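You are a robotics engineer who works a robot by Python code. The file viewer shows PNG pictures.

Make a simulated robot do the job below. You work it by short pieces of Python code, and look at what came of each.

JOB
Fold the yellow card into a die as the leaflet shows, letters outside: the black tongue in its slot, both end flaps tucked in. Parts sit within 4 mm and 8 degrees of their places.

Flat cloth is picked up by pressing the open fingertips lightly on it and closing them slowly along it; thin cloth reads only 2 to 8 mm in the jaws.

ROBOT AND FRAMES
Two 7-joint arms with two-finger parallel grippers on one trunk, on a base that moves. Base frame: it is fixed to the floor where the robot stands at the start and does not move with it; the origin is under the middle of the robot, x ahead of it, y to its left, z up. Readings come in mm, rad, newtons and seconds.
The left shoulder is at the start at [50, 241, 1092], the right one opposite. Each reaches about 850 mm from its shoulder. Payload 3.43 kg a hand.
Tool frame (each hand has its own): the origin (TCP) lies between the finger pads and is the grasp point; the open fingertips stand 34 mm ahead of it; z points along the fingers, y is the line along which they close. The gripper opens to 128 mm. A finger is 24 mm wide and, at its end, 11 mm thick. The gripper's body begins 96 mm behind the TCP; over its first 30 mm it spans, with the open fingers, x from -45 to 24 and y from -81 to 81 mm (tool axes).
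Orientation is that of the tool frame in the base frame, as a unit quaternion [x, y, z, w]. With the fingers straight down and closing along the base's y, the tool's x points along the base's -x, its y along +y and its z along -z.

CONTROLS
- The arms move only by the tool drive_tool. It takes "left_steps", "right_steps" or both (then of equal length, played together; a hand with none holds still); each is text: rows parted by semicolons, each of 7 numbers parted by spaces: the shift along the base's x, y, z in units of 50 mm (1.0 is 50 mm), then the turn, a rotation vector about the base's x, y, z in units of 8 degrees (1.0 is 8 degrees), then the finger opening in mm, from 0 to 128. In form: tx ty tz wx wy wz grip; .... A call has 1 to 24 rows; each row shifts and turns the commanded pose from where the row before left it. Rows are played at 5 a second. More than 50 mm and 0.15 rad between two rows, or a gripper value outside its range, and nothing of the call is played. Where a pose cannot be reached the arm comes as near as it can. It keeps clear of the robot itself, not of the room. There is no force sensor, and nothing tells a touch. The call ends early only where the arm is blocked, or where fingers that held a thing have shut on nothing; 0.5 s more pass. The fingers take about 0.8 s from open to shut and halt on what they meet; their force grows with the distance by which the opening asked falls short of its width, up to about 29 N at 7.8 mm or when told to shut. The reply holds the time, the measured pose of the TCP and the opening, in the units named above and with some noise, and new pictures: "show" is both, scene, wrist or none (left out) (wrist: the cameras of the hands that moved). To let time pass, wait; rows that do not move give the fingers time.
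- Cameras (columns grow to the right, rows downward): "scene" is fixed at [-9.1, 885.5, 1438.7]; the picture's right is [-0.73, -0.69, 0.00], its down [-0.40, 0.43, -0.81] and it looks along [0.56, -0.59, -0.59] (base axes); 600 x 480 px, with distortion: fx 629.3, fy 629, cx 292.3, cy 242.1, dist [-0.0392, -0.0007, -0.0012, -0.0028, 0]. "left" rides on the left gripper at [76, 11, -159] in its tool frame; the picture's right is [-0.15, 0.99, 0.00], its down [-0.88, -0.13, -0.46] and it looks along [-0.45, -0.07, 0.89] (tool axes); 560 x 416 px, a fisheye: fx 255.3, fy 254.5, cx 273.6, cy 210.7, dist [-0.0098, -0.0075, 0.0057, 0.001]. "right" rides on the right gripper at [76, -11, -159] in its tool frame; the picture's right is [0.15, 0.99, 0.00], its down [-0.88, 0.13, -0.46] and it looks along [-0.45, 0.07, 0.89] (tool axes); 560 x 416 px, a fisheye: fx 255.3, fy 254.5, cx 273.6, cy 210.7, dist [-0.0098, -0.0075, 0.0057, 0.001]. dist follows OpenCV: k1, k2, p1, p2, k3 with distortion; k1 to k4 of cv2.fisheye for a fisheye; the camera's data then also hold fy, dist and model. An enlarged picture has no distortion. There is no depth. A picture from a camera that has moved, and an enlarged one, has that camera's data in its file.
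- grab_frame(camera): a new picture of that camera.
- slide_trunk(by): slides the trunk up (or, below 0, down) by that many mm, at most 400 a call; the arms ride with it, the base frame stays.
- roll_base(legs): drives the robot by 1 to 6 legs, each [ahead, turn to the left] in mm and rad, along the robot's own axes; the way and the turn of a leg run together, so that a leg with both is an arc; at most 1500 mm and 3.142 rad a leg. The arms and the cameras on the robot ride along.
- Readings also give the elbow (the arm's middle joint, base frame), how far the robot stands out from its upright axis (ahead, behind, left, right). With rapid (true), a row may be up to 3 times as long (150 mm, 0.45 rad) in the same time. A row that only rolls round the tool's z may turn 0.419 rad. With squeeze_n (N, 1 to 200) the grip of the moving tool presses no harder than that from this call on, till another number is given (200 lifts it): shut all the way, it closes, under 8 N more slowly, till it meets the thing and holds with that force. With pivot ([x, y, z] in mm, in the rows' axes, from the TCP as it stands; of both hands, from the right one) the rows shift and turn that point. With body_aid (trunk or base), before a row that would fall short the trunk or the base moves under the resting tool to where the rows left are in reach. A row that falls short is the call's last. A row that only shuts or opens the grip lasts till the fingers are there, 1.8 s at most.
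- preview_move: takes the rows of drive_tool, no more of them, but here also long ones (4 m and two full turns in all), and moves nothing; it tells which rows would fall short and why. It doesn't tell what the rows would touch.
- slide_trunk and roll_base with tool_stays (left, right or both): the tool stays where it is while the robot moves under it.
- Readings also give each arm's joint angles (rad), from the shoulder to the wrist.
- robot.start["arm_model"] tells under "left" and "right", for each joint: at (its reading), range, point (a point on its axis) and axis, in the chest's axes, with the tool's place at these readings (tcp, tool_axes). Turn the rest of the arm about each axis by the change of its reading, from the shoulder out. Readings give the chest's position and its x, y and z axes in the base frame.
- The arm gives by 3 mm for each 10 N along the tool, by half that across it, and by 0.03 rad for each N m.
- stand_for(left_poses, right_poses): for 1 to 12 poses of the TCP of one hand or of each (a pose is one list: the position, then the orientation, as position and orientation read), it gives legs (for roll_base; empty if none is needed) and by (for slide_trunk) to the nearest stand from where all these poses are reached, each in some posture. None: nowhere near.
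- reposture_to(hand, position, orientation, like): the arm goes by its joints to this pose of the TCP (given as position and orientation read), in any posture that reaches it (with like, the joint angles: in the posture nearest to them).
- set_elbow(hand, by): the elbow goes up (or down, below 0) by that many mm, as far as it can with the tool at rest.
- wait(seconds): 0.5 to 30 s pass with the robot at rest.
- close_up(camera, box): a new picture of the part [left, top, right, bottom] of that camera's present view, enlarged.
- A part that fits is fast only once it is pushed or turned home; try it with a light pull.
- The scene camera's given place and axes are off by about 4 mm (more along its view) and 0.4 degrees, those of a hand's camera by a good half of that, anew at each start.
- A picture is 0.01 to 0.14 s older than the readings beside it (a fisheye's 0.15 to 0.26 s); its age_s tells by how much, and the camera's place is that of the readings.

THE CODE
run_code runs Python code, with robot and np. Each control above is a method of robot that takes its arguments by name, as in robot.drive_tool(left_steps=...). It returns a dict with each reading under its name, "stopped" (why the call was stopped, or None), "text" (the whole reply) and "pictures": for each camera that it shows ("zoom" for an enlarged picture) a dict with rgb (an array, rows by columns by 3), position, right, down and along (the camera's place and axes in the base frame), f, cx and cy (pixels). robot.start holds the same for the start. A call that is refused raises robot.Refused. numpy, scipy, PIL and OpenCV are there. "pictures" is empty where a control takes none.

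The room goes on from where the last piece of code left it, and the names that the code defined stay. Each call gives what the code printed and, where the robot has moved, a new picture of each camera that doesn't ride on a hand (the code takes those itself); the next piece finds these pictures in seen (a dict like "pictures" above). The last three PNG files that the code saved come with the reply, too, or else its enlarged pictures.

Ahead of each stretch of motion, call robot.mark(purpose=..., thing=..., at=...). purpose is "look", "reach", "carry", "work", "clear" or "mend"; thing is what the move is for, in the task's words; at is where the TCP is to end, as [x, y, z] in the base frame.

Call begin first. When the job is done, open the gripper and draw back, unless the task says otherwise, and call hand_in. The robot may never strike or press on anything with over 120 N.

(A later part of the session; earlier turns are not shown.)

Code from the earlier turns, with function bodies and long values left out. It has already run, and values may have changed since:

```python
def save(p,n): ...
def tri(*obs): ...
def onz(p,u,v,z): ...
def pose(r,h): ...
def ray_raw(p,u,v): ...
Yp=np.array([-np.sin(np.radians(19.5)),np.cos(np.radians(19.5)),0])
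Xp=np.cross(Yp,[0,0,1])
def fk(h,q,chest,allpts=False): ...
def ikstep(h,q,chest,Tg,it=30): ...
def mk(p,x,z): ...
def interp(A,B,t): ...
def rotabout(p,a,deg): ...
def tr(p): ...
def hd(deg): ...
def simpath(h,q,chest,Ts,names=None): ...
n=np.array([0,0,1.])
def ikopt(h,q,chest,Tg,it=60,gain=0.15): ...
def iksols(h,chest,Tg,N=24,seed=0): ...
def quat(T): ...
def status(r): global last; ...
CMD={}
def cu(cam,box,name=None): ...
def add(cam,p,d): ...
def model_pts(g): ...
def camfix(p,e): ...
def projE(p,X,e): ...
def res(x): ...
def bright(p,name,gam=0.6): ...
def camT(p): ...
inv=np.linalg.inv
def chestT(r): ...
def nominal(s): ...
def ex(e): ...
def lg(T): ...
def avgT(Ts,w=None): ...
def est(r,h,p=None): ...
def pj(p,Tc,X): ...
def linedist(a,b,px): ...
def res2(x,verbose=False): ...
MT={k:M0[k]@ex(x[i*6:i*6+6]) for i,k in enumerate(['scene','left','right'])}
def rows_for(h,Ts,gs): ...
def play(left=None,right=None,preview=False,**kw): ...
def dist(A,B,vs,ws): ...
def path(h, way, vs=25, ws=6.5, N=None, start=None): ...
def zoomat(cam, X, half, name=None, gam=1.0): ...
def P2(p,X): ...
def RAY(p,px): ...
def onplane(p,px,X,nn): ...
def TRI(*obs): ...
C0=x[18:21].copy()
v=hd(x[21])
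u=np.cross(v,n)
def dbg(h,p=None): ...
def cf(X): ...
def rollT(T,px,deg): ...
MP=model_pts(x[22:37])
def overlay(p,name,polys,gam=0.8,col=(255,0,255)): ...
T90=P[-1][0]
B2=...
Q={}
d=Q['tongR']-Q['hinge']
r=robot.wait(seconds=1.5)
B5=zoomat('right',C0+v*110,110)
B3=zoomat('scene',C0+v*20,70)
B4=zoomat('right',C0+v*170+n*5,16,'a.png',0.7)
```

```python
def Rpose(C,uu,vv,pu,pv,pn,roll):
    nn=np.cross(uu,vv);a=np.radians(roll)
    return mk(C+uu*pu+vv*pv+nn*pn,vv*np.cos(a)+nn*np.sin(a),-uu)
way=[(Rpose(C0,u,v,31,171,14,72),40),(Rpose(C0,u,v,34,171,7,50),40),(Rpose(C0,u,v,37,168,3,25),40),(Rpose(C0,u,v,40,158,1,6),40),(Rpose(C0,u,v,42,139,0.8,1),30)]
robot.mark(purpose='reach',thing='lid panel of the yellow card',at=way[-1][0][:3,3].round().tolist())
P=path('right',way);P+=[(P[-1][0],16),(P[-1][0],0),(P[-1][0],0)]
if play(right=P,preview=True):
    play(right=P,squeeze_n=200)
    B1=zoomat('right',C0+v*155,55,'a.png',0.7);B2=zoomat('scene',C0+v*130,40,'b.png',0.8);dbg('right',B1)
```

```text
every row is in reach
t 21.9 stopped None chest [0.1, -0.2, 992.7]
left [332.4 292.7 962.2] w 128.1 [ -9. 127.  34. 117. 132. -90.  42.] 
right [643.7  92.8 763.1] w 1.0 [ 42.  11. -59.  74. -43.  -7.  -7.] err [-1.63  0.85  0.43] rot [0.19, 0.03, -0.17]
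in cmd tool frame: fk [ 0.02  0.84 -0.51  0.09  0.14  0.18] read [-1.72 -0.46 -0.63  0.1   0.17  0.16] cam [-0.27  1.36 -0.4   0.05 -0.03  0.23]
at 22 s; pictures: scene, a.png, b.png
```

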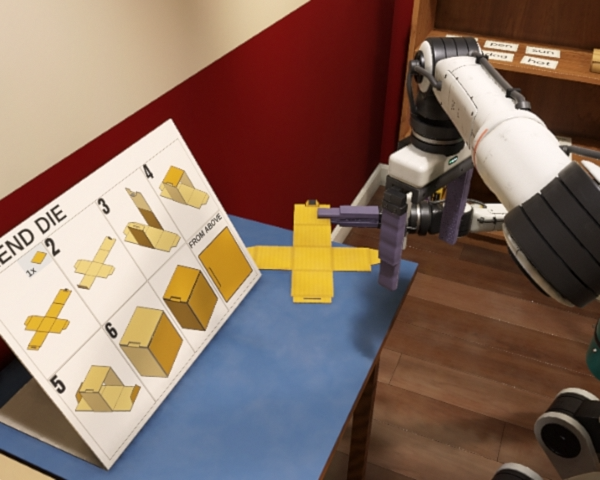

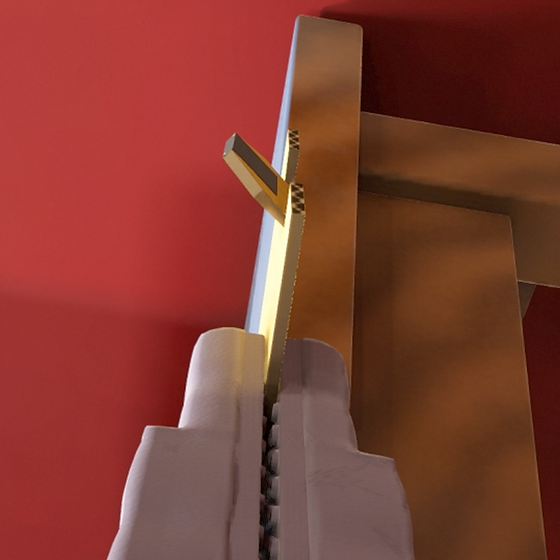

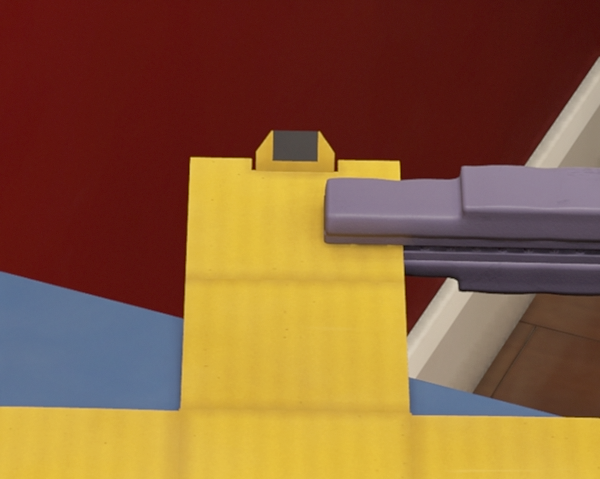

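```python
Rg=CMD['right'].copy()
uw=hd(-90);vw=hd(0);Cw=np.array([375,160,930.])
R3=Rpose(Cw,uw,vw,42,139,0,0)
robot.mark(purpose='carry',thing='yellow card',at=R3[:3,3].round().tolist())
P=path('right',[(tr(n*35+u*12)@Rg,0)],vs=12)
if play(right=P,preview=True):
    play(right=P)
    B1=zoomat('right',C0+v*100+n*30,90,'a.png',0.7);B2=zoomat('scene',C0+v*30+n*20,75,'b.png',0.8);dbg('right',B1)
    B3=zoomat('left',C0-v*30,80,'c.png',0.8)
```

```text
every row is in reach
t 23.1 stopped None chest [0.1, -0.2, 992.6]
left [332.4 292.7 962.1] w 128.1 [ -9. 127.  34. 117. 132. -90.  42.] 
right [636.5  83.7 795.5] w 1.0 [ 49.  17. -67.  82. -34. -14.  -7.] err [ 0.02 -0.15 -2.17] rot [0.19, 0.03, -0.17]
in cmd tool frame: fk [-0.29  2.74 -0.48 -0.01  0.08  0.05] read [ 0.09  2.17 -0.08  0.1   0.17  0.16] cam [ 1.41  0.94 -0.32  0.09  0.11  0.09]
at 23 s; pictures: scene, a.png, b.png, c.png
```

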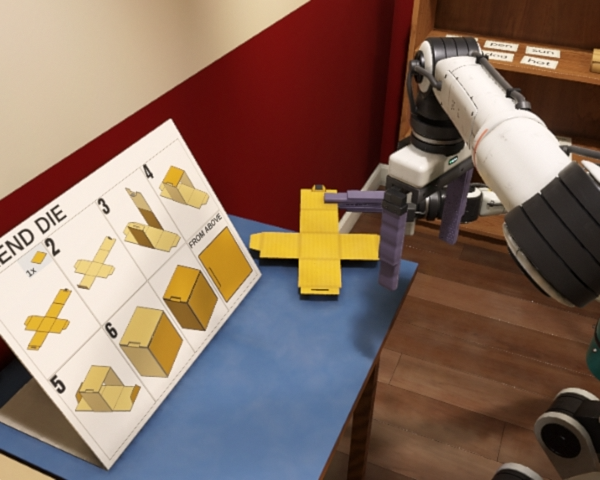

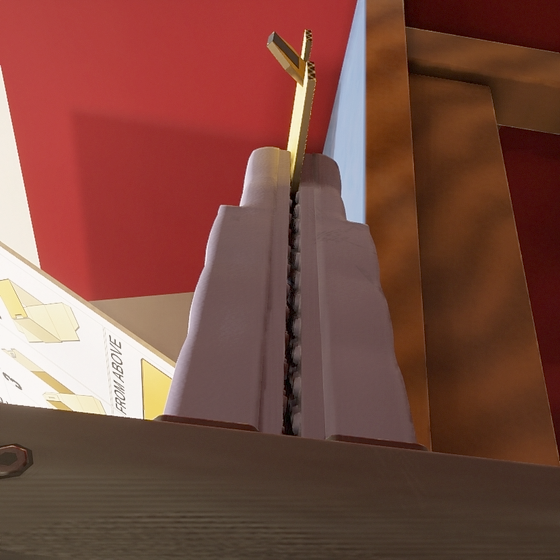

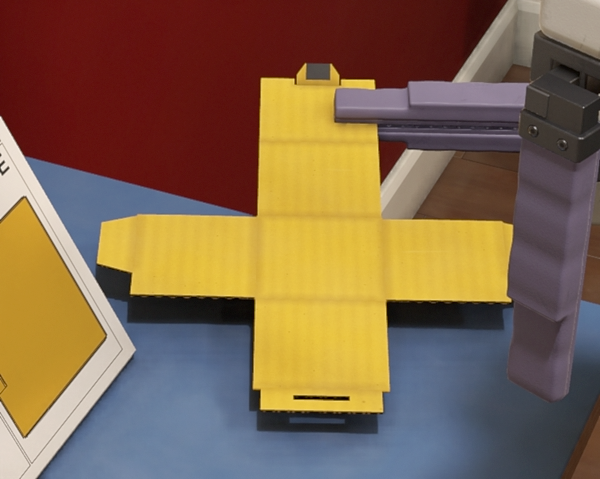

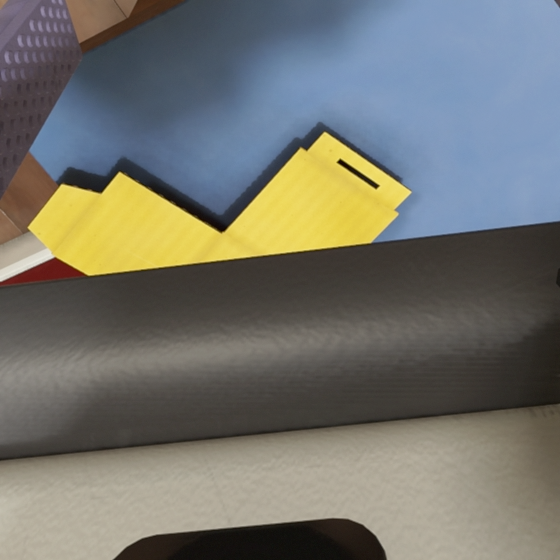

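```python
for k,a,b in [('sR',(383,411),(325,131)),('sL',(260,409),(412,193)),('fR',(389,391),(301,147)),('fL',(253,389),(398,213)),('BFR',(386,300),(222,232)),('sideRF',(512,302),(121,171))]:
    X,e=TRI((B2,a),(B3,b));print(k,cf(X),e)
chest=tr([0,0,992.])
def Lpose(C,uu,vv,pu,pv,pn,roll):
    # roll: fold angle of the pinched part (free end toward -v), camera on the free end's side
    nn=np.cross(uu,vv);a=np.radians(roll)
    return mk(C+uu*pu+vv*pv+nn*pn,-vv*np.cos(a)+nn*np.sin(a),uu)
Lv=Lpose(Cw,uw,vw,-110,150,10,0)
Lt=Lpose(Cw,uw,vw,-30,195,0,0);Lf=Lpose(Cw+vw*90,uw,vw,-49,-90,0,0);Lf2=rotabout(Cw+vw*55,uw,-110)@Lf
for q in iksols('left',chest,Lv,20):
    print('--');simpath('left',q,chest,[Lv,Lt,Lf,Lf2])
simpath('right',last['right_joint angles'],chest,[R3,tr(vw*90)@R3]);
```

```text
sR [  43.32 -118.13   19.98] [0.08, 0.08]
sL [ -19.14 -117.5    19.57] [0.42, 0.42]
fR [  46.84 -102.46   20.1 ] [0.06, 0.06]
fL [ -22.85 -102.1    19.42] [0.12, 0.12]
BFR [ 47.42 -33.45  25.56] [0.37, 0.37]
sideRF [114.27 -35.4   27.99] [0.22, 0.22]
--
left 0 [  49.   38.   -8.   61.  -53.  102. -158.] err 0.000 elbow [249. 431. 848.] wrist [525. 506. 940.]
left 1 [  54.   29.  -14.   57.  -59.   95. -161.] err 0.000 elbow [283. 388. 848.] wrist [570. 426. 930.]
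left 2 [  12.   44.   11.  109.  -45.   85. -147.] err 0.000 elbow [115. 459. 780.] wrist [375. 445. 930.]
left 3 [ 42.  60. -25.  93. -28.  75. -49.] err 0.000 elbow [171. 506. 884.] wrist [449. 445. 982.]
--
left 0 [  96.   58. -112.   61.   12.   89.  167.] err 0.000 elbow [ 231.  493. 1004.] wrist [525. 506. 940.]
left 1 [  93.   46. -111.   57.   14.   81.  166.] err 0.000 elbow [278. 452. 998.] wrist [570. 426. 930.]
left 2 [ 102.   84. -115.  109.    3.   66.  167.] err 0.000 elbow [100. 548. 994.] wrist [375. 445. 930.]
left 3 [ 158.   72. -147.  111.   31.   67.  172.] err 2.138 elbow [ 105.  532. 1085.] wrist [ 374.  399. 1107.]
--
left 0 [  49.   37.   -6.   61.  126. -103.   22.] err 0.000 elbow [250. 428. 845.] wrist [525. 506. 940.]
left 1 [ 54.  28. -12.  57. 120. -96.  20.] err 0.000 elbow [284. 384. 846.] wrist [570. 426. 930.]
left 2 [ 12.  42.  12. 109. 133. -86.  34.] err 0.000 elbow [118. 451. 774.] wrist [375. 445. 930.]
left 3 [ 41.  59. -23.  93. 151. -75. 132.] err 0.000 elbow [172. 503. 879.] wrist [449. 445. 982.]
--
left 0 [ -63.  138.   15.   61. -134.  -99.  -31.] err 0.000 elbow [ 266.  446. 1081.] wrist [525. 506. 940.]
left 1 [ -66.  147.   19.   57. -127.  -93.  -31.] err 0.102 elbow [ 298.  405. 1082.] wrist [568. 435. 953.]
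left 2 [ -32.  127.   -6.  109. -142.  -79.  -47.] err 0.000 elbow [ 165.  489. 1141.] wrist [375. 445. 930.]
left 3 [ -39.  147.   -7.   93. -123.  -94.   65.] err 0.000 elbow [ 227.  412. 1182.] wrist [449. 445. 982.]
--
left 0 [ 104.   55. -127.   61. -160.  -90.  -18.] err 0.000 elbow [ 237.  487. 1026.] wrist [525. 506. 940.]
left 1 [ 100.   44. -124.   57. -156.  -83.  -19.] err 0.000 elbow [ 284.  444. 1020.] wrist [570. 426. 930.]
left 2 [ 133.   81. -147.  108. -164.  -67.  -19.] err 0.179 elbow [ 106.  545. 1021.] wrist [378. 445. 940.]
left 3 [ 131.   64. -147.   93. -157.  -73.   90.] err 0.143 elbow [ 172.  515. 1075.] wrist [449. 445. 982.]
--
left 0 [-64. 136.  19.  61.  43.  98. 150.] err 0.000 elbow [ 263.  452. 1076.] wrist [525. 506. 940.]
left 1 [-66. 147.  19.  57.  53.  93. 149.] err 0.102 elbow [ 298.  404. 1082.] wrist [568. 435. 953.]
left 2 [-32. 127.  -6. 109.  38.  79. 133.] err 0.000 elbow [ 165.  489. 1141.] wrist [375. 445. 930.]
left 3 [-37. 147. -29. 103.  72. 104. 172.] err 1.131 elbow [ 219.  418. 1184.] wrist [353. 514. 932.]
right 0 [ 75.  25. -79.  83. -18.  34.   5.] err 0.000 elbow [ 330. -356.  921.] wrist [ 514. -118.  930.]
right 1 [ 78.  11. -77.  49. -16.  53.   1.] err 0.000 elbow [ 352. -282.  933.] wrist [ 604. -118.  930.]
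at 23 s; pictures: none, as the robot has not moved
```

```python
Cw=np.array([375,150,920.]);Cb=Cw+vw*90
R3=Rpose(Cw,uw,vw,42,139,0,0)
Rs=[R3,Rpose(Cb,uw,vw,42,139,0,0),Rpose(Cb,uw,vw,42,-120,0,0),Rpose(Cb,uw,vw,42,139,0,0),Rpose(Cb,uw,vw,42,35,104,90),Rpose(Cb,uw,vw,42,0,69,179),Rpose(Cb,uw,vw,150,0,69,179)]
qq=simpath('right',last['right_joint angles'],chest,Rs,['R3','shift','flap','top','B90','closed','out'])
Rs=[Rpose(Cb,uw,vw,40,-125,0,179),Rpose(Cb,uw,vw,40,-95,20,65),Rpose(Cb,uw,vw,40,125,0,0),Rpose(Cb,uw,vw,40,95,20,115),Rpose(Cb,uw,vw,40,50,75,50),Rpose(Cb,uw,vw,40,-50,75,130)]
simpath('right',qq,chest,Rs)
Lv=Lpose(Cw,uw,vw,-110,150,10,0)
Ls=[Lv,Lpose(Cw,uw,vw,-30,195,0,0),Lpose(Cb,uw,vw,-49,-90,0,0),Lpose(Cb,uw,vw,-49,-35,55,90),Lpose(Cb,uw,vw,-90,-35,55,90),mk(Cb+n*130,uw,-n),mk(Cb+n*36,uw,-n),mk(Cb+n*36,-vw,-n),mk([520,220,796],-vw,-n)]
for q in ([49,38,-8,61,-53,102,-158],[49,37,-6,61,126,-103,22],[-63,138,15,61,-134,-99,-31]):
    q,e=ikopt('left',np.radians(q),chest,Lv,gain=0);print('--');simpath('left',q,chest,Ls)
    for t in np.linspace(0,1,7):
        T,Pj=fk('left',np.array(last['left_joint angles'])*(1-t)+q*t,chest,True);print('   ',T[:3,3].round(),T[:3,2],Pj[3][0].round())
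```

```text
right R3 [ 73.  26. -78.  83. -19.  35.   4.] err 0.000 elbow [ 325. -362.  913.] wrist [ 514. -128.  920.]
right shift [ 77.  12. -76.  50. -17.  54.   0.] err 0.000 elbow [ 350. -289.  926.] wrist [ 604. -128.  920.]
right flap [ 73.  40. -87. 124. -23.   7.   8.] err 0.000 elbow [ 291. -424.  920.] wrist [ 345. -128.  920.]
right top [ 76.  12. -75.  50. -18.  54.   0.] err 0.000 elbow [ 350. -288.  924.] wrist [ 604. -128.  920.]
right B90 [ 75.  25. -63.  88. -43.  38. -56.] err 0.000 elbow [ 331. -357.  926.] wrist [ 500. -128. 1024.]
right closed [  59.   23.  -49.   98.  -65.   42. -133.] err 0.000 elbow [ 308. -347.  855.] wrist [ 465. -128.  989.]
right out [  53.   36.  -38.  102.  -54.   52. -140.] err 0.000 elbow [ 266. -412.  848.] wrist [ 465. -236.  989.]
right 0 [  48.   33.  -60.  124.  -84.   25. -120.] err 0.000 elbow [ 257. -397.  821.] wrist [ 340. -126.  920.]
right 1 [ 63.  36. -71. 119. -61.  18. -20.] err 0.000 elbow [ 287. -409.  881.] wrist [ 370. -126.  940.]
right 2 [ 71.  13. -66.  56. -30.  52.   6.] err 0.000 elbow [ 342. -296.  902.] wrist [ 590. -126.  920.]
right 3 [ 62.  13. -49.  69. -54.  53. -93.] err 0.000 elbow [ 326. -297.  860.] wrist [ 560. -126.  940.]
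right 4 [ 72.  23. -62.  84. -43.  40. -21.] err 0.000 elbow [ 330. -347.  909.] wrist [ 515. -126.  995.]
right 5 [ 61.  28. -55. 110. -68.  33. -75.] err 0.000 elbow [ 302. -374.  868.] wrist [ 415. -126.  995.]
--
left 0 [  48.   38.   -8.   62.  -53.  101. -159.] err 0.000 elbow [246. 428. 840.] wrist [525. 496. 930.]
left 1 [  53.   28.  -14.   58.  -59.   94. -161.] err 0.000 elbow [282. 383. 841.] wrist [570. 416. 920.]
left 2 [  11.   43.   10.  109.  -47.   84. -148.] err 0.000 elbow [113. 454. 775.] wrist [375. 435. 920.]
left 3 [ 34.  59. -18.  99. -30.  73. -67.] err 0.000 elbow [158. 505. 868.] wrist [430. 435. 975.]
left 4 [ 33.  62. -15.  94. -27.  80. -69.] err 0.000 elbow [148. 512. 876.] wrist [430. 476. 975.]
left 5 [123.  25. -86.  72. -65. 115. -36.] err 0.003 elbow [ 291.  355. 1151.] wrist [ 465.  150. 1286.]
left 6 [115.  32. -89.  87. -69. 105. -31.] err 0.000 elbow [ 299.  386. 1109.] wrist [ 465.  150. 1192.]
left 7 [ 109.   31.  -81.   87.  -74.  110. -120.] err 0.000 elbow [ 309.  384. 1086.] wrist [ 465.  150. 1192.]
left 8 [  94.   40.  -88.   86.  -87.   94. -133.] err 0.000 elbow [ 300.  424. 1009.] wrist [ 520.  220. 1032.]
    [331. 292. 961.] [ 0.  0. -1.] [  97.  481. 1184.]
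    [ 510.  382. 1070.] [ 0.78 -0.1  -0.61] [  67.  524. 1119.]
    [ 555.  511. 1209.] [1.   0.02 0.09] [  60.  548. 1041.]
    [ 524.  571. 1262.] [ 0.8  -0.03  0.59] [ 80. 549. 964.]
    [ 517.  519. 1213.] [ 0.59 -0.36  0.72] [124. 528. 899.]
    [ 538.  391. 1087.] [ 0.39 -0.78  0.49] [183. 487. 856.]
    [525. 260. 930.] [ 0. -1. -0.] [246. 428. 840.]
--
left 0 [  48.   37.   -6.   62.  125. -102.   22.] err 0.000 elbow [248. 424. 838.] wrist [525. 496. 930.]
left 1 [ 53.  27. -12.  58. 119. -95.  19.] err 0.000 elbow [282. 380. 840.] wrist [570. 416. 920.]
left 2 [ 12.  41.  11. 109. 132. -85.  33.] err 0.000 elbow [116. 447. 768.] wrist [375. 435. 920.]
left 3 [ 34.  58. -16.  99. 148. -74. 115.] err 0.000 elbow [159. 501. 862.] wrist [430. 435. 975.]
left 4 [ 32.  61. -13.  94. 151. -80. 112.] err 0.000 elbow [150. 509. 870.] wrist [430. 476. 975.]
left 5 [ 123.   25.  -86.   72.  115. -115.  144.] err 0.003 elbow [ 291.  355. 1151.] wrist [ 465.  150. 1286.]
left 6 [ 115.   32.  -89.   87.  111. -105.  149.] err 0.000 elbow [ 298.  386. 1109.] wrist [ 465.  150. 1192.]
left 7 [ 109.   31.  -81.   87.  106. -110.   60.] err 0.000 elbow [ 309.  384. 1086.] wrist [ 465.  150. 1192.]
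left 8 [ 94.  40. -88.  86.  93. -94.  47.] err 0.000 elbow [ 300.  424. 1009.] wrist [ 520.  220. 1032.]
    [331. 292. 961.] [ 0.  0. -1.] [  97.  481. 1184.]
    [358. 340. 991.] [ 0.14 -0.28 -0.95] [  67.  525. 1118.]
    [380. 384. 996.] [ 0.26 -0.52 -0.81] [  61.  548. 1040.]
    [406. 408. 979.] [ 0.31 -0.73 -0.61] [ 81. 549. 962.]
    [443. 397. 952.] [ 0.29 -0.88 -0.39] [125. 527. 897.]
    [487. 347. 931.] [ 0.18 -0.97 -0.17] [184. 485. 853.]
    [525. 260. 930.] [-0. -1.  0.] [248. 424. 838.]
--
left 0 [ -64.  138.   16.   62. -134.  -97.  -33.] err 0.000 elbow [ 269.  443. 1079.] wrist [525. 496. 930.]
left 1 [ -66.  147.   20.   58. -127.  -91.  -33.] err 0.138 elbow [ 299.  404. 1082.] wrist [568. 429. 950.]
left 2 [ -34.  128.   -4.  109. -141.  -77.  -49.] err 0.001 elbow [ 173.  487. 1136.] wrist [375. 435. 920.]
left 3 [ -36.  147.   -8.   99. -124.  -92.   41.] err 0.000 elbow [ 219.  413. 1188.] wrist [430. 435. 975.]
left 4 [ -37.  144.  -12.   94. -127.  -97.   43.] err 0.000 elbow [ 215.  427. 1179.] wrist [430. 476. 975.]
left 5 [ -18.  147.   13.   72. -164.  -89.  100.] err 0.979 elbow [ 150.  406. 1236.] wrist [ 448.  415. 1272.]
left 6 [ -21.  147.   11.   84. -164.  -75.  100.] err 0.980 elbow [ 164.  407. 1229.] wrist [ 461.  385. 1193.]
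left 7 [ -21.  147.   11.   84. -164.  -75.   10.] err 0.980 elbow [ 164.  407. 1229.] wrist [ 461.  385. 1193.]
left 8 [ -43.  147.    1.   86. -164.  -51.    1.] err 0.973 elbow [ 241.  410. 1170.] wrist [485. 426. 996.]
    [331. 292. 961.] [ 0.  0. -1.] [  97.  481. 1184.]
    [455. 458. 987.] [ 0.28  0.57 -0.77] [ 130.  475. 1181.]
    [ 523.  574. 1094.] [ 0.36  0.92 -0.14] [ 162.  469. 1171.]
    [ 556.  568. 1216.] [0.34 0.74 0.57] [ 193.  463. 1156.]
    [ 578.  447. 1252.] [0.32 0.08 0.94] [ 222.  456. 1135.]
    [ 578.  305. 1143.] [ 0.25 -0.67  0.7 ] [ 248.  450. 1110.]
    [525. 260. 930.] [ 0. -1.  0.] [ 269.  443. 1079.]
at 23 s; pictures: none, as the robot has not moved
```

```python
Cw=np.array([350,135,920.])
R3=Rpose(Cw,uw,vw,43,139,0,-1.5)
Lt=Lpose(Cw,uw,vw,-30,197,-6,0)
qB=np.radians([48,37,-6,62,125,-102,22]);qm=np.array(last['left_joint angles'])*0.24+qB*0.76
Lm=fk('left',qm,chest);print(Lm)
robot.mark(purpose='reach',thing='black tongue',at=Lt[:3,3].round().tolist())
r=robot.reposture_to(hand='left',position=Lm[:3,3].tolist(),orientation=quat(Lm),like=qm.tolist());CMD['left']=Lm.copy();status(r)
Lv=Lpose(Cw,uw,vw,-85,195,-6,0)
PR=path('right',[(R3,0)],N=13);PR+=[PR[-1]]*5
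PL=[(Lm,128)]*9+path('left',[(Lv,40)],N=8);PL+=[PL[-1]]
G0=inv(Rg)
cardpts=np.array([np.r_[C0+u*a+v*b,1] for a,b in MP.values()])@G0.T
for (Tr,_),(Tl,_) in zip(PR,PL):
    X=(cardpts@Tr.T)[:,:3];Xl=(np.c_[X,np.ones(len(X))]@inv(Tl).T)
    m=(X@Yp>85);lf=((680+0.567*(X[:,2]-760))-X@Xp)[m]
    print(np.linalg.norm(Xl[:,[0,2]]-[0,34],axis=1).min().round(),lf.min().round() if len(lf) else None)
play(left=PL,right=PR,preview=True)
```

```text
[[ -0.97  -0.06   0.24 467.68]
 [ -0.25   0.26  -0.93 377.31]
 [ -0.01  -0.96  -0.27 939.78]
 [  0.     0.     0.     1.  ]]
t 25.7 stopped None chest [1.5, -0.9, 992.1]
left [466.8 377.2 940.2] w 128.1 [ 47.  77. -34.  76. 151. -86.  12.] err [-0.88 -0.11  0.42] rot [0.13, -0.12, 0.15]
right [636.5  83.8 795.9] w 1.0 [ 49.  18. -67.  83. -34. -14.  -7.] err [ 0.02 -0.05 -1.77] rot [0.19, 0.03, -0.17]
66.0 30.0
64.0 54.0
72.0 52.0
87.0 82.0
77.0 116.0
70.0 129.0
65.0 164.0
72.0 200.0
81.0 232.0
82.0 262.0
93.0 288.0
111.0 312.0
97.0 333.0
72.0 333.0
50.0 333.0
35.0 333.0
26.0 333.0
26.0 333.0
every row is in reach
at 26 s; pictures: scene
```

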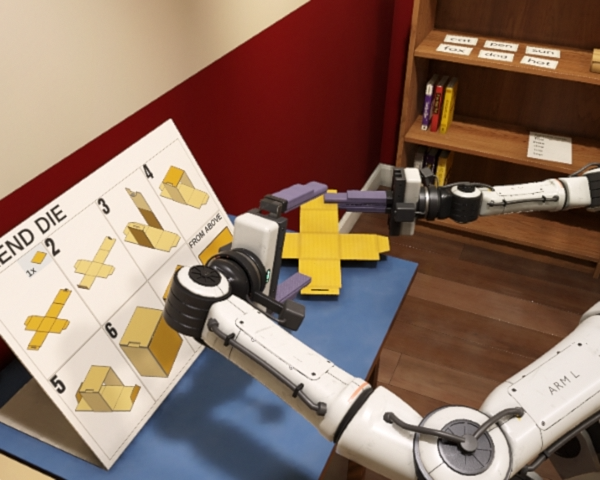

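```python
robot.mark(purpose='carry',thing='yellow card',at=R3[:3,3].round().tolist())
Lv=Lpose(Cw,uw,vw,-78,194,-3,0)
PL=[(Lm,128)]*7+path('left',[(Lv,24)],N=9);PL+=[PL[-1]]*2
if play(left=PL,right=PR,preview=True):
    play(left=PL,right=PR)
    B1=zoomat('right',Cw+vw*165,55,'a.png',0.7);B2=zoomat('left',Cw+vw*150,70,'b.png',0.8);dbg('right',B1);dbg('left',B2)
    B3=zoomat('scene',Cw+vw*150,45,'c.png',0.8)
```

```text
every row is in reach
t 29.6 stopped None chest [1.5, -0.9, 992.1]
left [544.5 212.2 917. ] w 24.1 [ 55.  45. -38.  63. 146. -86.  10.] err [ 0.5 -0.8  0. ] rot [0.16, -0.16, -0.16]
right [491.   90.2 919.9] w 1.0 [ 73.  32. -79.  91. -18.  33.   5.] err [ 2.  -1.8 -0.1] rot [-0.16, -0.04, 0.16]
in cmd tool frame: fk [ 2.18  0.43 -1.14 -0.14 -0.1   0.02] read [ 2.    0.05 -1.8  -0.16 -0.16 -0.04] cam [ 2.23  0.51 -0.76 -0.09 -0.11  0.06]
in cmd tool frame: fk [-0.12 -0.32  0.81 -0.2   0.01  0.07] read [-0.5   0.    0.8  -0.16  0.16  0.16] cam [-0.33 -0.3   0.82 -0.19  0.06  0.02]
at 30 s; pictures: scene, a.png, b.png, c.png
```

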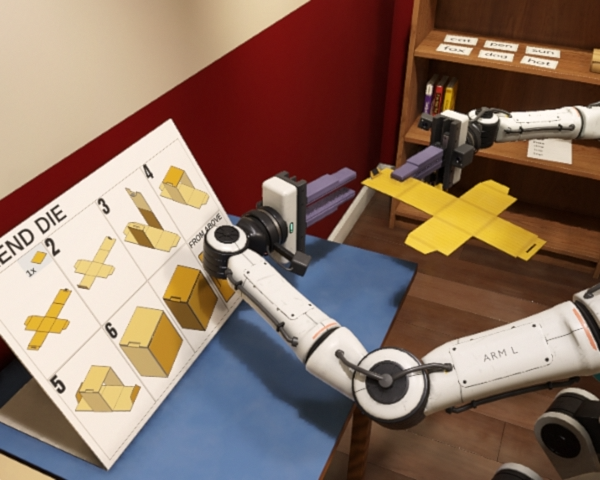

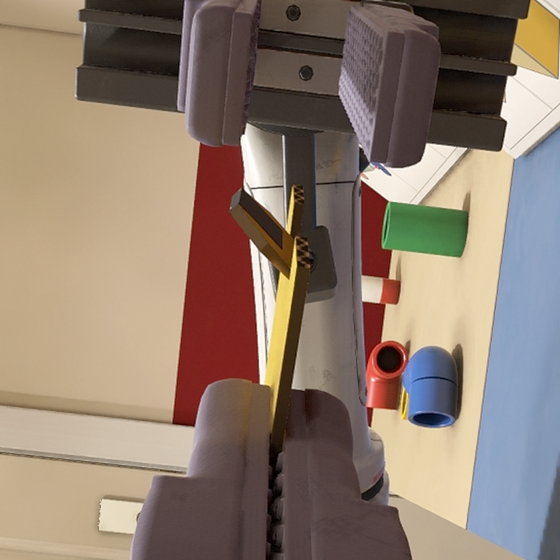

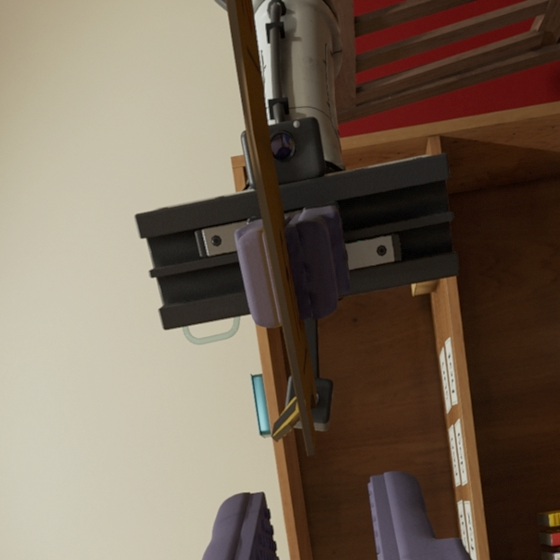

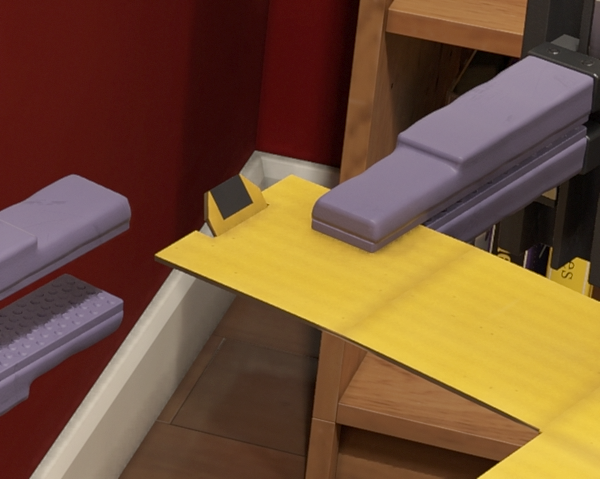

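```python
def wf(X,C=None):
    C=Cw if C is None else C
    return np.array([(X-C)@uw,(X-C)@vw,(X-C)@n])
def tp(T,p): return (T@np.r_[p,1])[:3]
print('endL top',[ (wf(a),b) for a,b in [TRI((B1,(296,186)),(B2,(306,454))),TRI((B1,(296,186)),(B2,(306,454)),(B3,(155,256)))]])
print('tongL in',[ (wf(a),b) for a,b in [TRI((B1,(235,192)),(B2,(272,436))),TRI((B1,(235,192)),(B2,(272,436)),(B3,(210,189)))]])
for nm,px,uu_ in [('endR top',(296,266),35),('endL',(296,186),-35),('hinge',(289,276),13),('tongR',(229,211),7.7)]:
    X=onplane(B1,px,Cw+uw*(uu_+1),uw);print(nm,wf(X),tp(inv(B1['T']),X))
for nm,px,uu_ in [('endL',(306,454),-35),('tongL',(272,436),-7.7)]:
    X=onplane(B2,px,Cw+uw*(uu_+1),uw);print(nm,wf(X),tp(inv(B2['T']),X))
for pt in [(11.8,13.1,34),(-11.8,13.1,34),(11.8,-13.1,34)]: print('L finger in R cam',P2(B1,tp(B2['T'],pt)),P2(B3,tp(B2['T'],pt)))
for pt in [(11.8,-1.5,34),(-11.8,-1.5,34),(11.8,1.5,34)]: print('R finger in L cam',P2(B2,tp(B1['T'],pt)),P2(B3,tp(B1['T'],pt)))
B4=zoomat('left',Cw-uw*100,70,'a.png',0.6)
```

```text
endL top [(array([-26.79, 179.71,  -0.68]), [0.3, 0.3]), (array([-35.33, 177.62,  -1.25]), [0.75, 0.54, 0.39])]
tongL in [(array([  2.43, 181.98,  10.16]), [0.69, 0.69]), (array([ -6.28, 179.98,   9.64]), [1.05, 0.85, 0.31])]
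endR top [ 36.   179.51  -0.25] [38.37 -1.19  8.13]
endL [-34.  178.6  -1.2] [37.63 -0.38 78.13]
hinge [ 14.   172.72  -0.23] [31.63 -1.09 30.14]
tongR [  8.7  180.63  10.33] [ 39.27 -11.86  35.4 ]
endL [-34.   177.51  -0.9 ] [16.71 -2.03 43.2 ]
tongL [ -6.7  178.99   9.56] [ 15.19 -12.57  70.47]
L finger in R cam [[371.59 166.95]] [[122.9  299.75]]
L finger in R cam [[390.22  38.38]] [[ 64.88 272.29]]
L finger in R cam [[240.53 151.05]] [[128.38 226.21]]
R finger in L cam [[289.69 325.16]] [[308.92 224.56]]
R finger in L cam [[272.45 235.04]] [[370.93 249.69]]
R finger in L cam [[300.12 323.21]] [[308.24 233.01]]
Traceback (most recent call last):
  File "code35", line 13, in <module>
    B4=zoomat('left',Cw-uw*100,70,'a.png',0.6)
  File "code20", line 40, in zoomat
    p=cu(cam,b);p['cam']=cam;p['T']=np.eye(4) if cam=='scene' else est(last,cam,p)
  File "code14", line 2, in cu
    p=robot.close_up(camera=cam,box=[int(round(b)) for b in box])['pictures']['zoom']
      ~~~~~~~~~~~~~~^^^^^^^^^^^^^^^^^^^^^^^^^^^^^^^^^^^^^^^^^^^^^
Refused: -17 is not a number from 0 to 416
at 30 s; pictures: none, as the robot has not moved
```

```python
Hv,Hn=171.7,-0.5
def Epush(th,rho=9.5,t=1.9,Lt_=13.4):
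    a=np.radians(th)
    if th<90: return np.array([Hv+Lt_*np.cos(a)+t*np.sin(a),Hn+Lt_*np.sin(a)-t*np.cos(a)-(Lt_-rho)])
    return np.array([Hv+rho*np.cos(a)+t*np.sin(a),Hn+rho*np.sin(a)-t*np.cos(a)])
def Lpush(th,w=24,pu=-29):
    e=Epush(th);return (Lpose(Cw,uw,vw,pu,e[0]+11.9,e[1]-w/2,0),w)
print(Epush(54),Epush(115))
robot.mark(purpose='work',thing='crease the black tongue',at=Lpush(115)[0][:3,3].round().tolist())
P=path('left',[(Lpose(Cw,uw,vw,-60,196.5,-7,0),24),(Lpose(Cw,uw,vw,-29,196,-7,0),24)],vs=14)
P+=[Lpush(a) for a in (54,62,70,80,90,100,108,115,115)]
if play(left=P,preview=True):
    play(left=P)
    B1=zoomat('right',Cw+vw*172+n*4,28,'a.png',0.7);B2=zoomat('left',Cw+vw*172+n*3,28,'b.png',0.7);dbg('right',B1);dbg('left',B2)
```

```text
[181.11   5.32] [169.41   8.91]
every row is in reach
t 32.5 stopped None chest [1.5, -0.9, 992.1]
left [531.5 165.5 916.2] w 24.1 [ 52.  44. -37.  73. 144. -78.  13.] err [ 0.19  1.5  -0.71] rot [0.24, 0.0, -0.0]
right [490.8  90.3 919.9] w 1.0 [ 73.  32. -79.  91. -18.  33.   5.] err [ 1.8 -1.7 -0.1] rot [0.0, 0.04, 0.24]
in cmd tool frame: fk [ 1.07  0.3  -0.26 -0.12 -0.33  0.02] read [ 1.8   0.05 -1.7  -0.   -0.24  0.04] cam [ 1.96  0.52 -0.59 -0.09 -0.2   0.04]
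in cmd tool frame: fk [-0.84 -0.27 -0.74 -0.26 -0.04  0.  ] read [-0.19  0.71 -1.5  -0.24  0.    0.  ] cam [ 0.54  0.33 -1.12 -0.34  0.01  0.02]
at 33 s; pictures: scene, a.png, b.png
```

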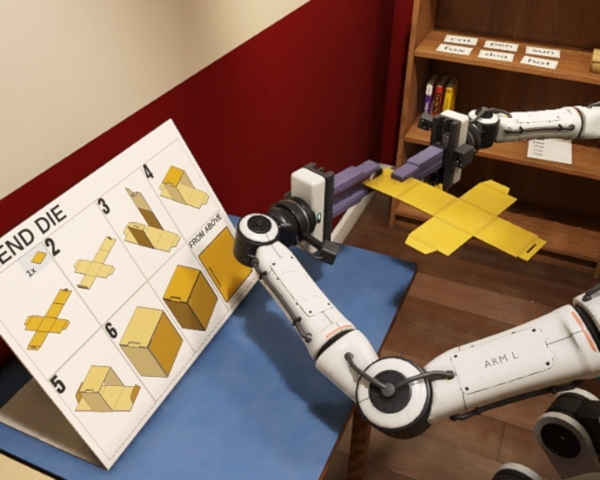

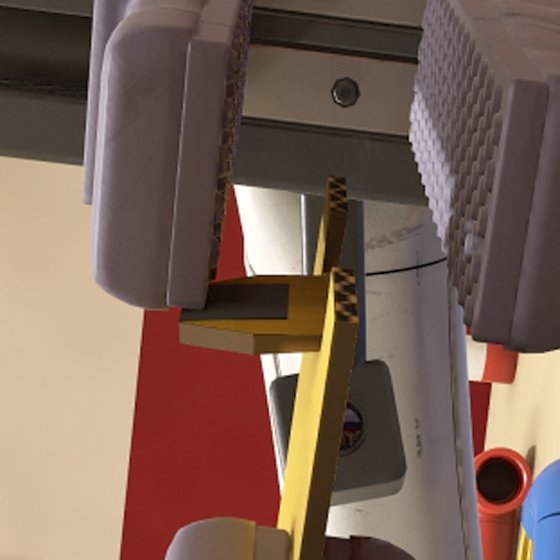

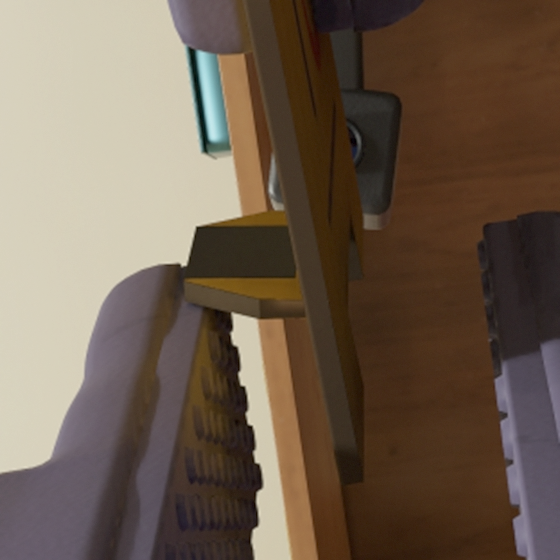

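```python
def rt(p,px,z):
    # point on the plane tool z = z, in the tool frame of the camera's own hand
    Tc=MT[p['cam']];d=Tc[:3,:3]@np.array([(px[0]-p['cx'])/p['f'],(px[1]-p['cy'])/p['f'],1]);o=Tc[:3,3];return o+d*(z-o[2])/d[2]
zc=43.3
a=rt(B1,(179,342),zc-7.7);b=rt(B1,(252,354),zc-13);c=rt(B1,(320,351),zc-13);print(a,b,c,rt(B1,(335,319),zc-35),rt(B1,(206,309),zc-5),rt(B1,(180,323),zc-7.7))
print(np.degrees(np.arctan2(-(a-c)[1],(a-c)[0])))
```

```text
[ 27.99 -13.92  35.6 ] [29.18 -7.09 30.3 ] [30.34 -1.02 30.3 ] [38.39 -1.08  8.3 ] [ 30.76 -11.84  38.3 ] [ 29.76 -14.03  35.6 ]
100.29528136461047
at 33 s; pictures: none, as the robot has not moved
```

```python
Hv,Hn=169.3,-0.9
play(left=[Lpush(a) for a in (108,115,115)])
B1=zoomat('right',Cw+vw*172+n*4,28,'a.png',0.7)
robot.wait(seconds=5)
play(left=[Lpush(a) for a in (100,85,70,70,70)])
B2=zoomat('right',Cw+vw*172+n*4,28,'b.png',0.7)
```

```text
t 33.4 stopped None chest [1.5, -0.9, 992.1]
left [529.6 165.3 918.4] w 24.1 [ 51.  45. -37.  74. 144. -78.  13.] err [0.69 1.3  1.89] rot [0.24, -0.16, -0.0]
right [490.8  90.3 919.8] w 1.0 [ 73.  32. -79.  91. -18.  33.   5.] err [ 1.8 -1.7 -0.2] rot [-0.16, -0.04, 0.16]
t 39.5 stopped None chest [1.5, -0.9, 992.1]
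left [537.9 164.2 914.3] w 24.1 [ 52.  43. -37.  71. 143. -78.  13.] err [ 0.33  0.2  -0.84] rot [0.16, -0.16, -0.16]
right [491.1  89.9 919.9] w 1.0 [ 73.  32. -79.  91. -18.  33.   5.] err [ 2.1 -2.1 -0.1] rot [0.0, -0.04, 0.16]
at 40 s; pictures: scene, a.png, b.png
```

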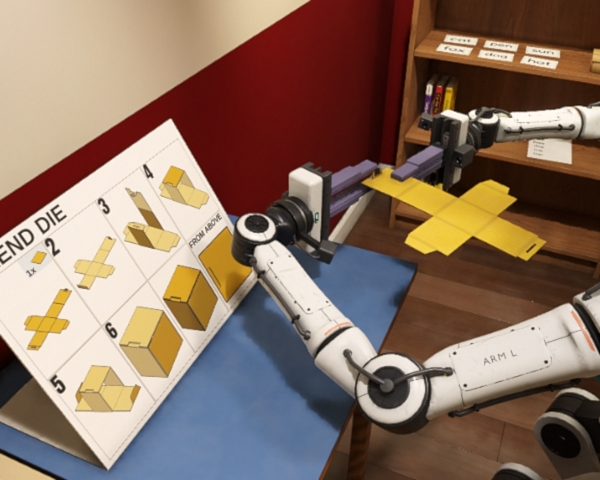

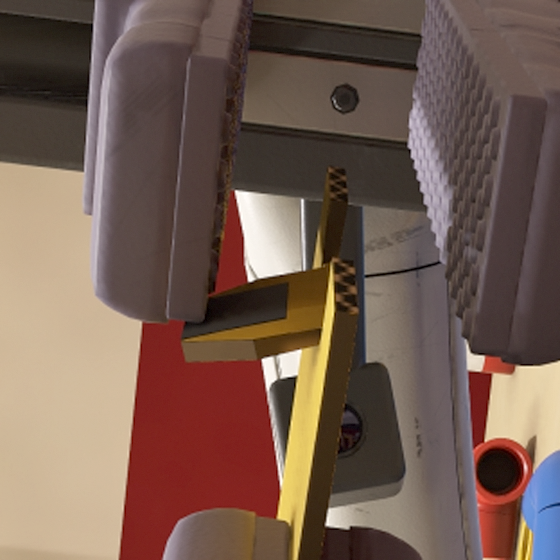

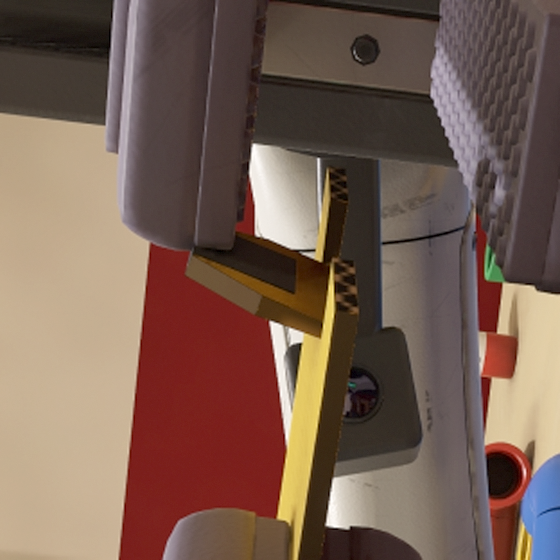

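```python
Hv,Hn=168.8,-1.2
play(left=[Lpush(a) for a in (85,102,118,132,143,150,150,150)])
B1=zoomat('right',Cw+vw*170+n*4,28,'a.png',0.7)
B2=zoomat('left',Cw+vw*170+n*4,28,'b.png',0.7)
```

```text
t 41.3 stopped None chest [1.5, -0.9, 992.1]
left [523.1 164.2 914. ] w 24.2 [ 50.  45. -36.  76. 144. -77.  13.] err [-0.32  0.2   0.8 ] rot [0.16, -0.16, -0.0]
right [491.   90.  919.6] w 1.0 [ 73.  32. -79.  91. -18.  33.   5.] err [ 2.  -2.  -0.4] rot [-0.24, 0.04, 0.08]
at 41 s; pictures: scene, a.png, b.png
```

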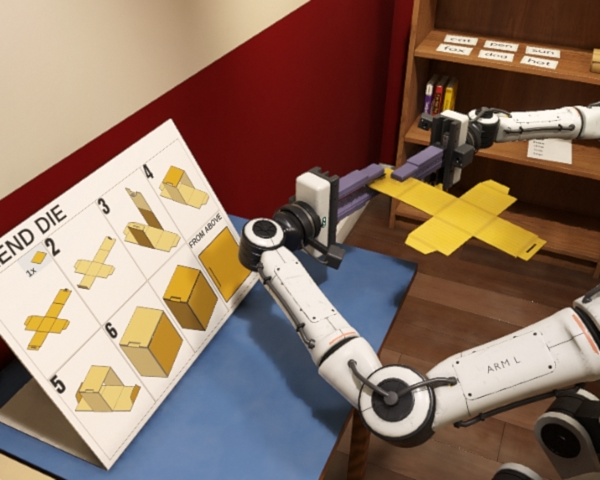

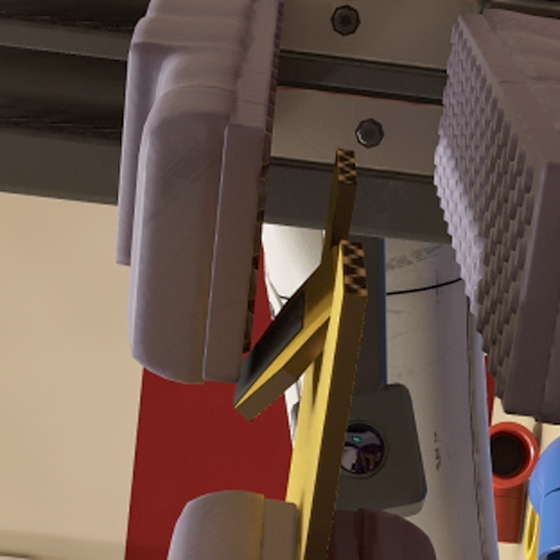

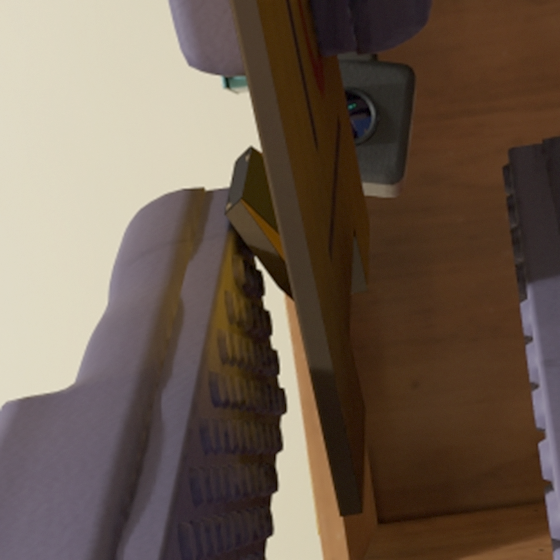

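```python
def tang(p,px):
    a=rt(p,px,zc-7.7);c=np.array([30.34,-1.02,0]);print(a,'angle',np.degrees(np.arctan2(-(a-c)[1],(a-c)[0])),'len',np.hypot(*(a-c)[:2]))
tang(B1,(250,419))
play(left=[Lpush(a) for a in (135,118,100,82,66,62,62,62)])
B2=zoomat('right',Cw+vw*172+n*4,28,'b.png',0.7)
```

```text
[19.01 -6.9  35.6 ] angle 152.60082623512648 len 12.76670609682934
t 43.3 stopped None chest [1.5, -0.9, 992.1]
left [538.2 163.9 913.7] w 24.1 [ 52.  43. -37.  71. 143. -79.  13.] err [-0.47 -0.1  -0.14] rot [0.16, -0.16, -0.16]
right [491.2  89.9 919.7] w 1.0 [ 73.  32. -79.  91. -18.  33.   5.] err [ 2.2 -2.1 -0.3] rot [-0.16, 0.12, 0.16]
at 43 s; pictures: scene, b.png
```

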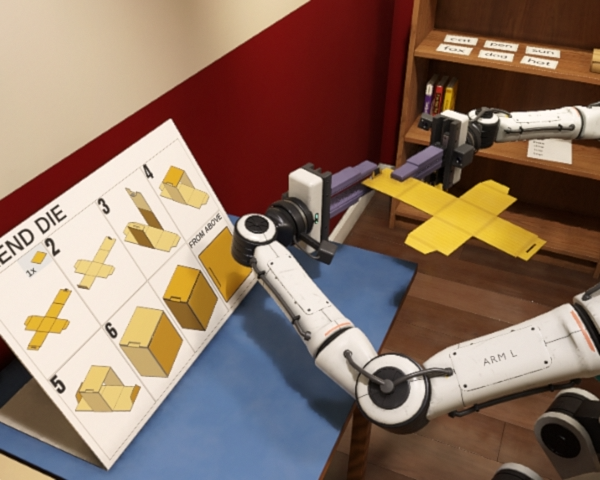

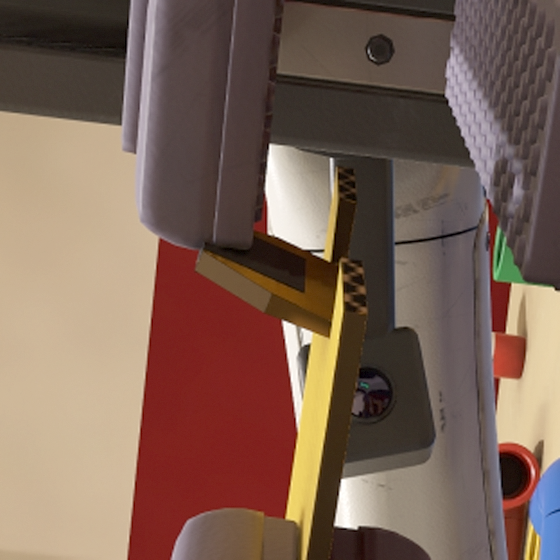

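```python
tang(B2,(195,270))
T=tr(vw*4.5)@CMD['left']
play(left=[(T,24)]*3)
B2=zoomat('right',Cw+vw*172+n*4,28,'b.png',0.7)
```

```text
[ 33.83 -13.91  35.6 ] angle 74.85907047966838 len 13.353848489091655
t 44.0 stopped None chest [1.5, -0.9, 992.1]
left [543.6 165.  914.9] w 24.1 [ 53.  42. -37.  70. 143. -79.  13.] err [0.43 1.   1.06] rot [0.24, -0.16, -0.16]
right [491.1  90.  919.7] w 1.0 [ 73.  32. -79.  91. -18.  33.   5.] err [ 2.1 -2.  -0.3] rot [-0.16, 0.12, 0.16]
at 44 s; pictures: scene, b.png
```

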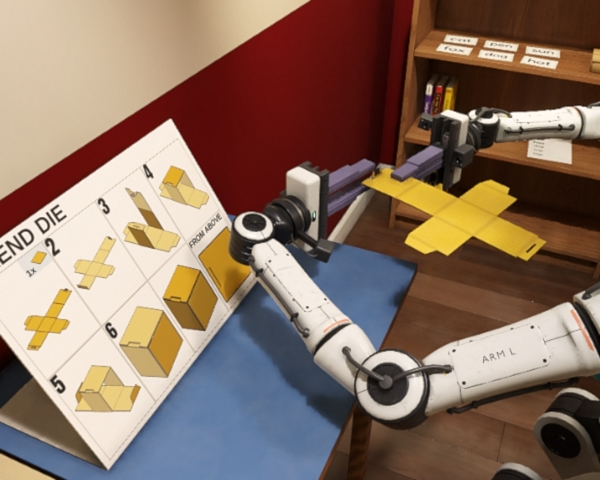

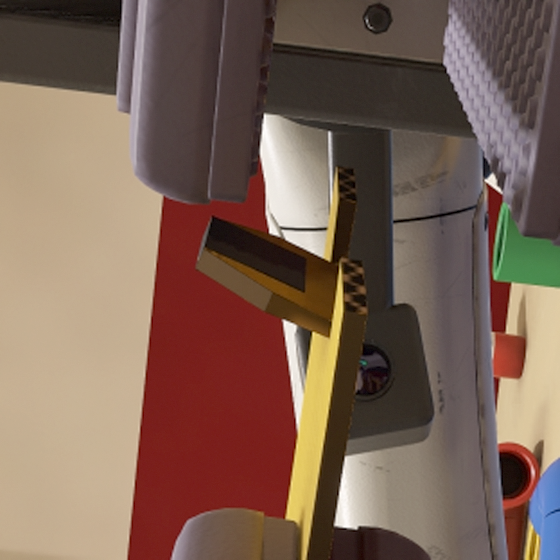

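```python
P=[Lpush(72),Lpush(90),Lpush(110),Lpush(128,20),Lpush(142,16),Lpush(152,13)]
T=Lpose(Cw,uw,vw,-29,Hv-9.5+11.9,-0.5,0)
P+=[(T,0),(T,0)]
play(left=P,squeeze_n=10)
B1=zoomat('right',Cw+vw*170+n*4,28,'a.png',0.7)
```

```text
t 46.1 stopped None chest [1.5, -0.9, 992.1]
left [521.3 164.3 918.6] w 3.9 [ 50.  45. -35.  77. 144. -77.  15.] err [ 0.1  0.3 -0.9] rot [0.16, 0.16, -0.16]
right [491.4  90.5 919.7] w 1.0 [ 73.  32. -79.  91. -18.  33.   5.] err [ 2.4 -1.5 -0.3] rot [0.0, -0.04, 0.0]
at 46 s; pictures: scene, a.png
```

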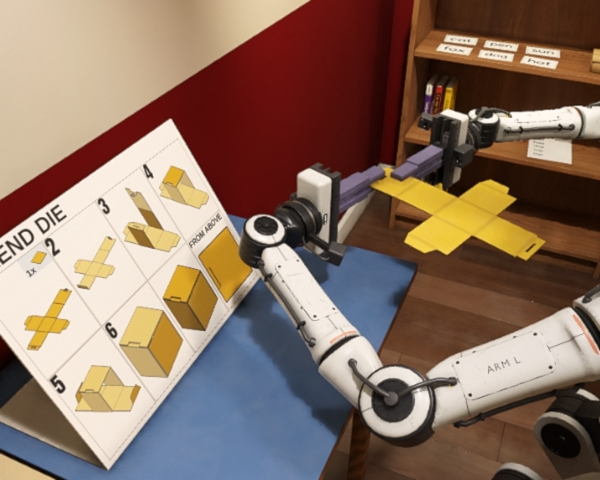

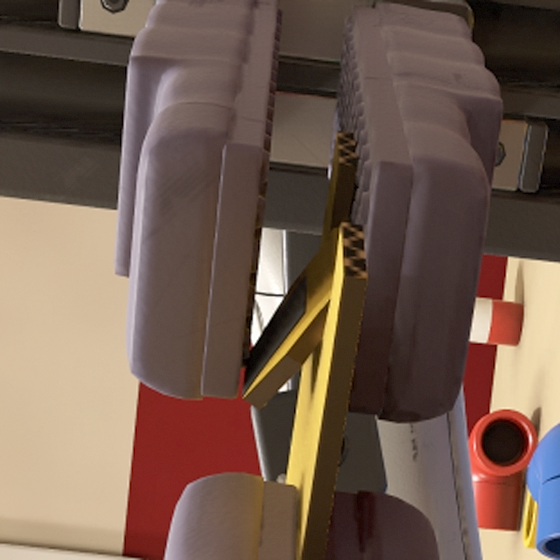

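```python
r=robot.wait(seconds=0.5);status(r)
B1=zoomat('right',Cw+vw*170+n*4,28,'a.png',0.7)
```

```text
t 46.6 stopped None chest [1.5, -0.9, 992.1]
left [521.3 164.3 918.8] w 2.7 [ 50.  45. -35.  77. 144. -77.  15.] err [ 0.1  0.3 -0.7] rot [-0.16, 0.49, -0.16]
right [491.3  90.6 919.7] w 1.0 [ 72.  32. -78.  91. -18.  33.   5.] err [ 2.3 -1.4 -0.3] rot [0.08, -0.45, -0.08]
at 47 s; pictures: scene, a.png
```

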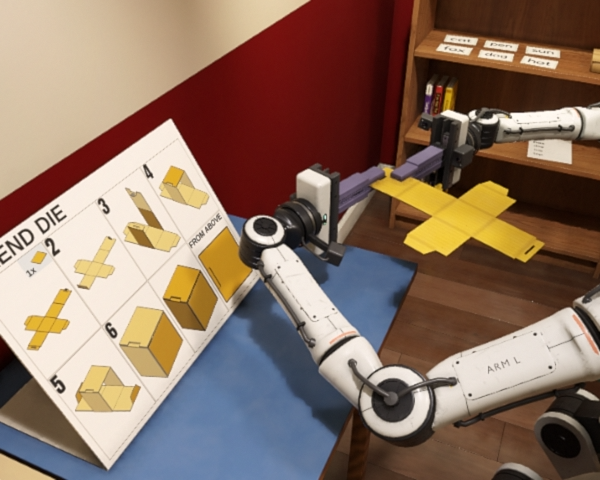

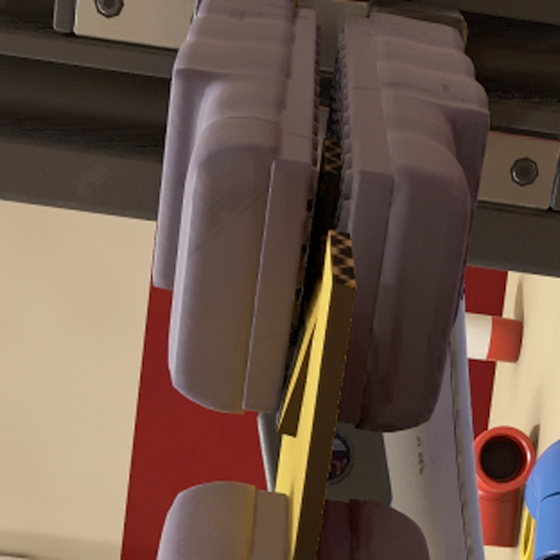

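```python
Cb=Cw+vw*100
Lf=Lpose(Cb,uw,vw,-48,-72,0,0)
robot.mark(purpose='reach',thing='slotted wall of the yellow card',at=Lf[:3,3].round().tolist())
T=CMD['left']
PL=[(T,20),(tr(vw*1-uw*2)@T,40),(tr(vw*0-uw*10)@T,50)]
PL+=path('left',[(tr(-vw*12-uw*21)@T,50),(tr(-uw*3+vw*20)@Lf,50),(Lf,30)],start=PL[-1],N=10);PL+=[PL[-1]]*2
PR=[(CMD['right'],0)]*3+path('right',[(tr(vw*100)@CMD['right'],0)],N=10);PR+=[PR[-1]]*2
if play(left=PL,right=PR,preview=True):
    play(left=PL,right=PR)
    B1=zoomat('right',Cb+vw*172+n*4,28,'a.png',0.7);B2=zoomat('left',Cb-vw*95-uw*10,60,'b.png',0.7);dbg('right',B1);dbg('left',B2)
    B3=zoomat('scene',Cb-vw*80,45,'c.png',0.8)
```

```text
every row is in reach
t 50.5 stopped None chest [1.5, -0.9, 992.6]
left [379.2 181.  922.7] w 34.4 [ 12.  58.  -4. 111. 146. -70.  20.] err [ 1.2 -2.   2.7] rot [0.16, 0.0, 0.16]
right [589.5  92.  919.8] w 1.0 [ 76.  18. -77.  58. -17.  51.   2.] err [ 0.5  0.  -0.2] rot [-0.17, 0.04, -0.24]
in cmd tool frame: fk [ 0.85 -0.16 -0.57 -0.12  0.26 -0.02] read [ 0.51  0.19 -0.   -0.16  0.25  0.04] cam [ 1.83 -0.44 -0.88 -0.11  0.26  0.02]
in cmd tool frame: fk [-0.53 -1.42  1.8  -0.29 -0.11 -0.01] read [-1.2  -2.7   2.   -0.16 -0.16  0.  ] cam [ 0.28 -1.57  1.14 -0.19 -0.15 -0.07]
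at 50 s; pictures: scene, a.png, b.png, c.png
```

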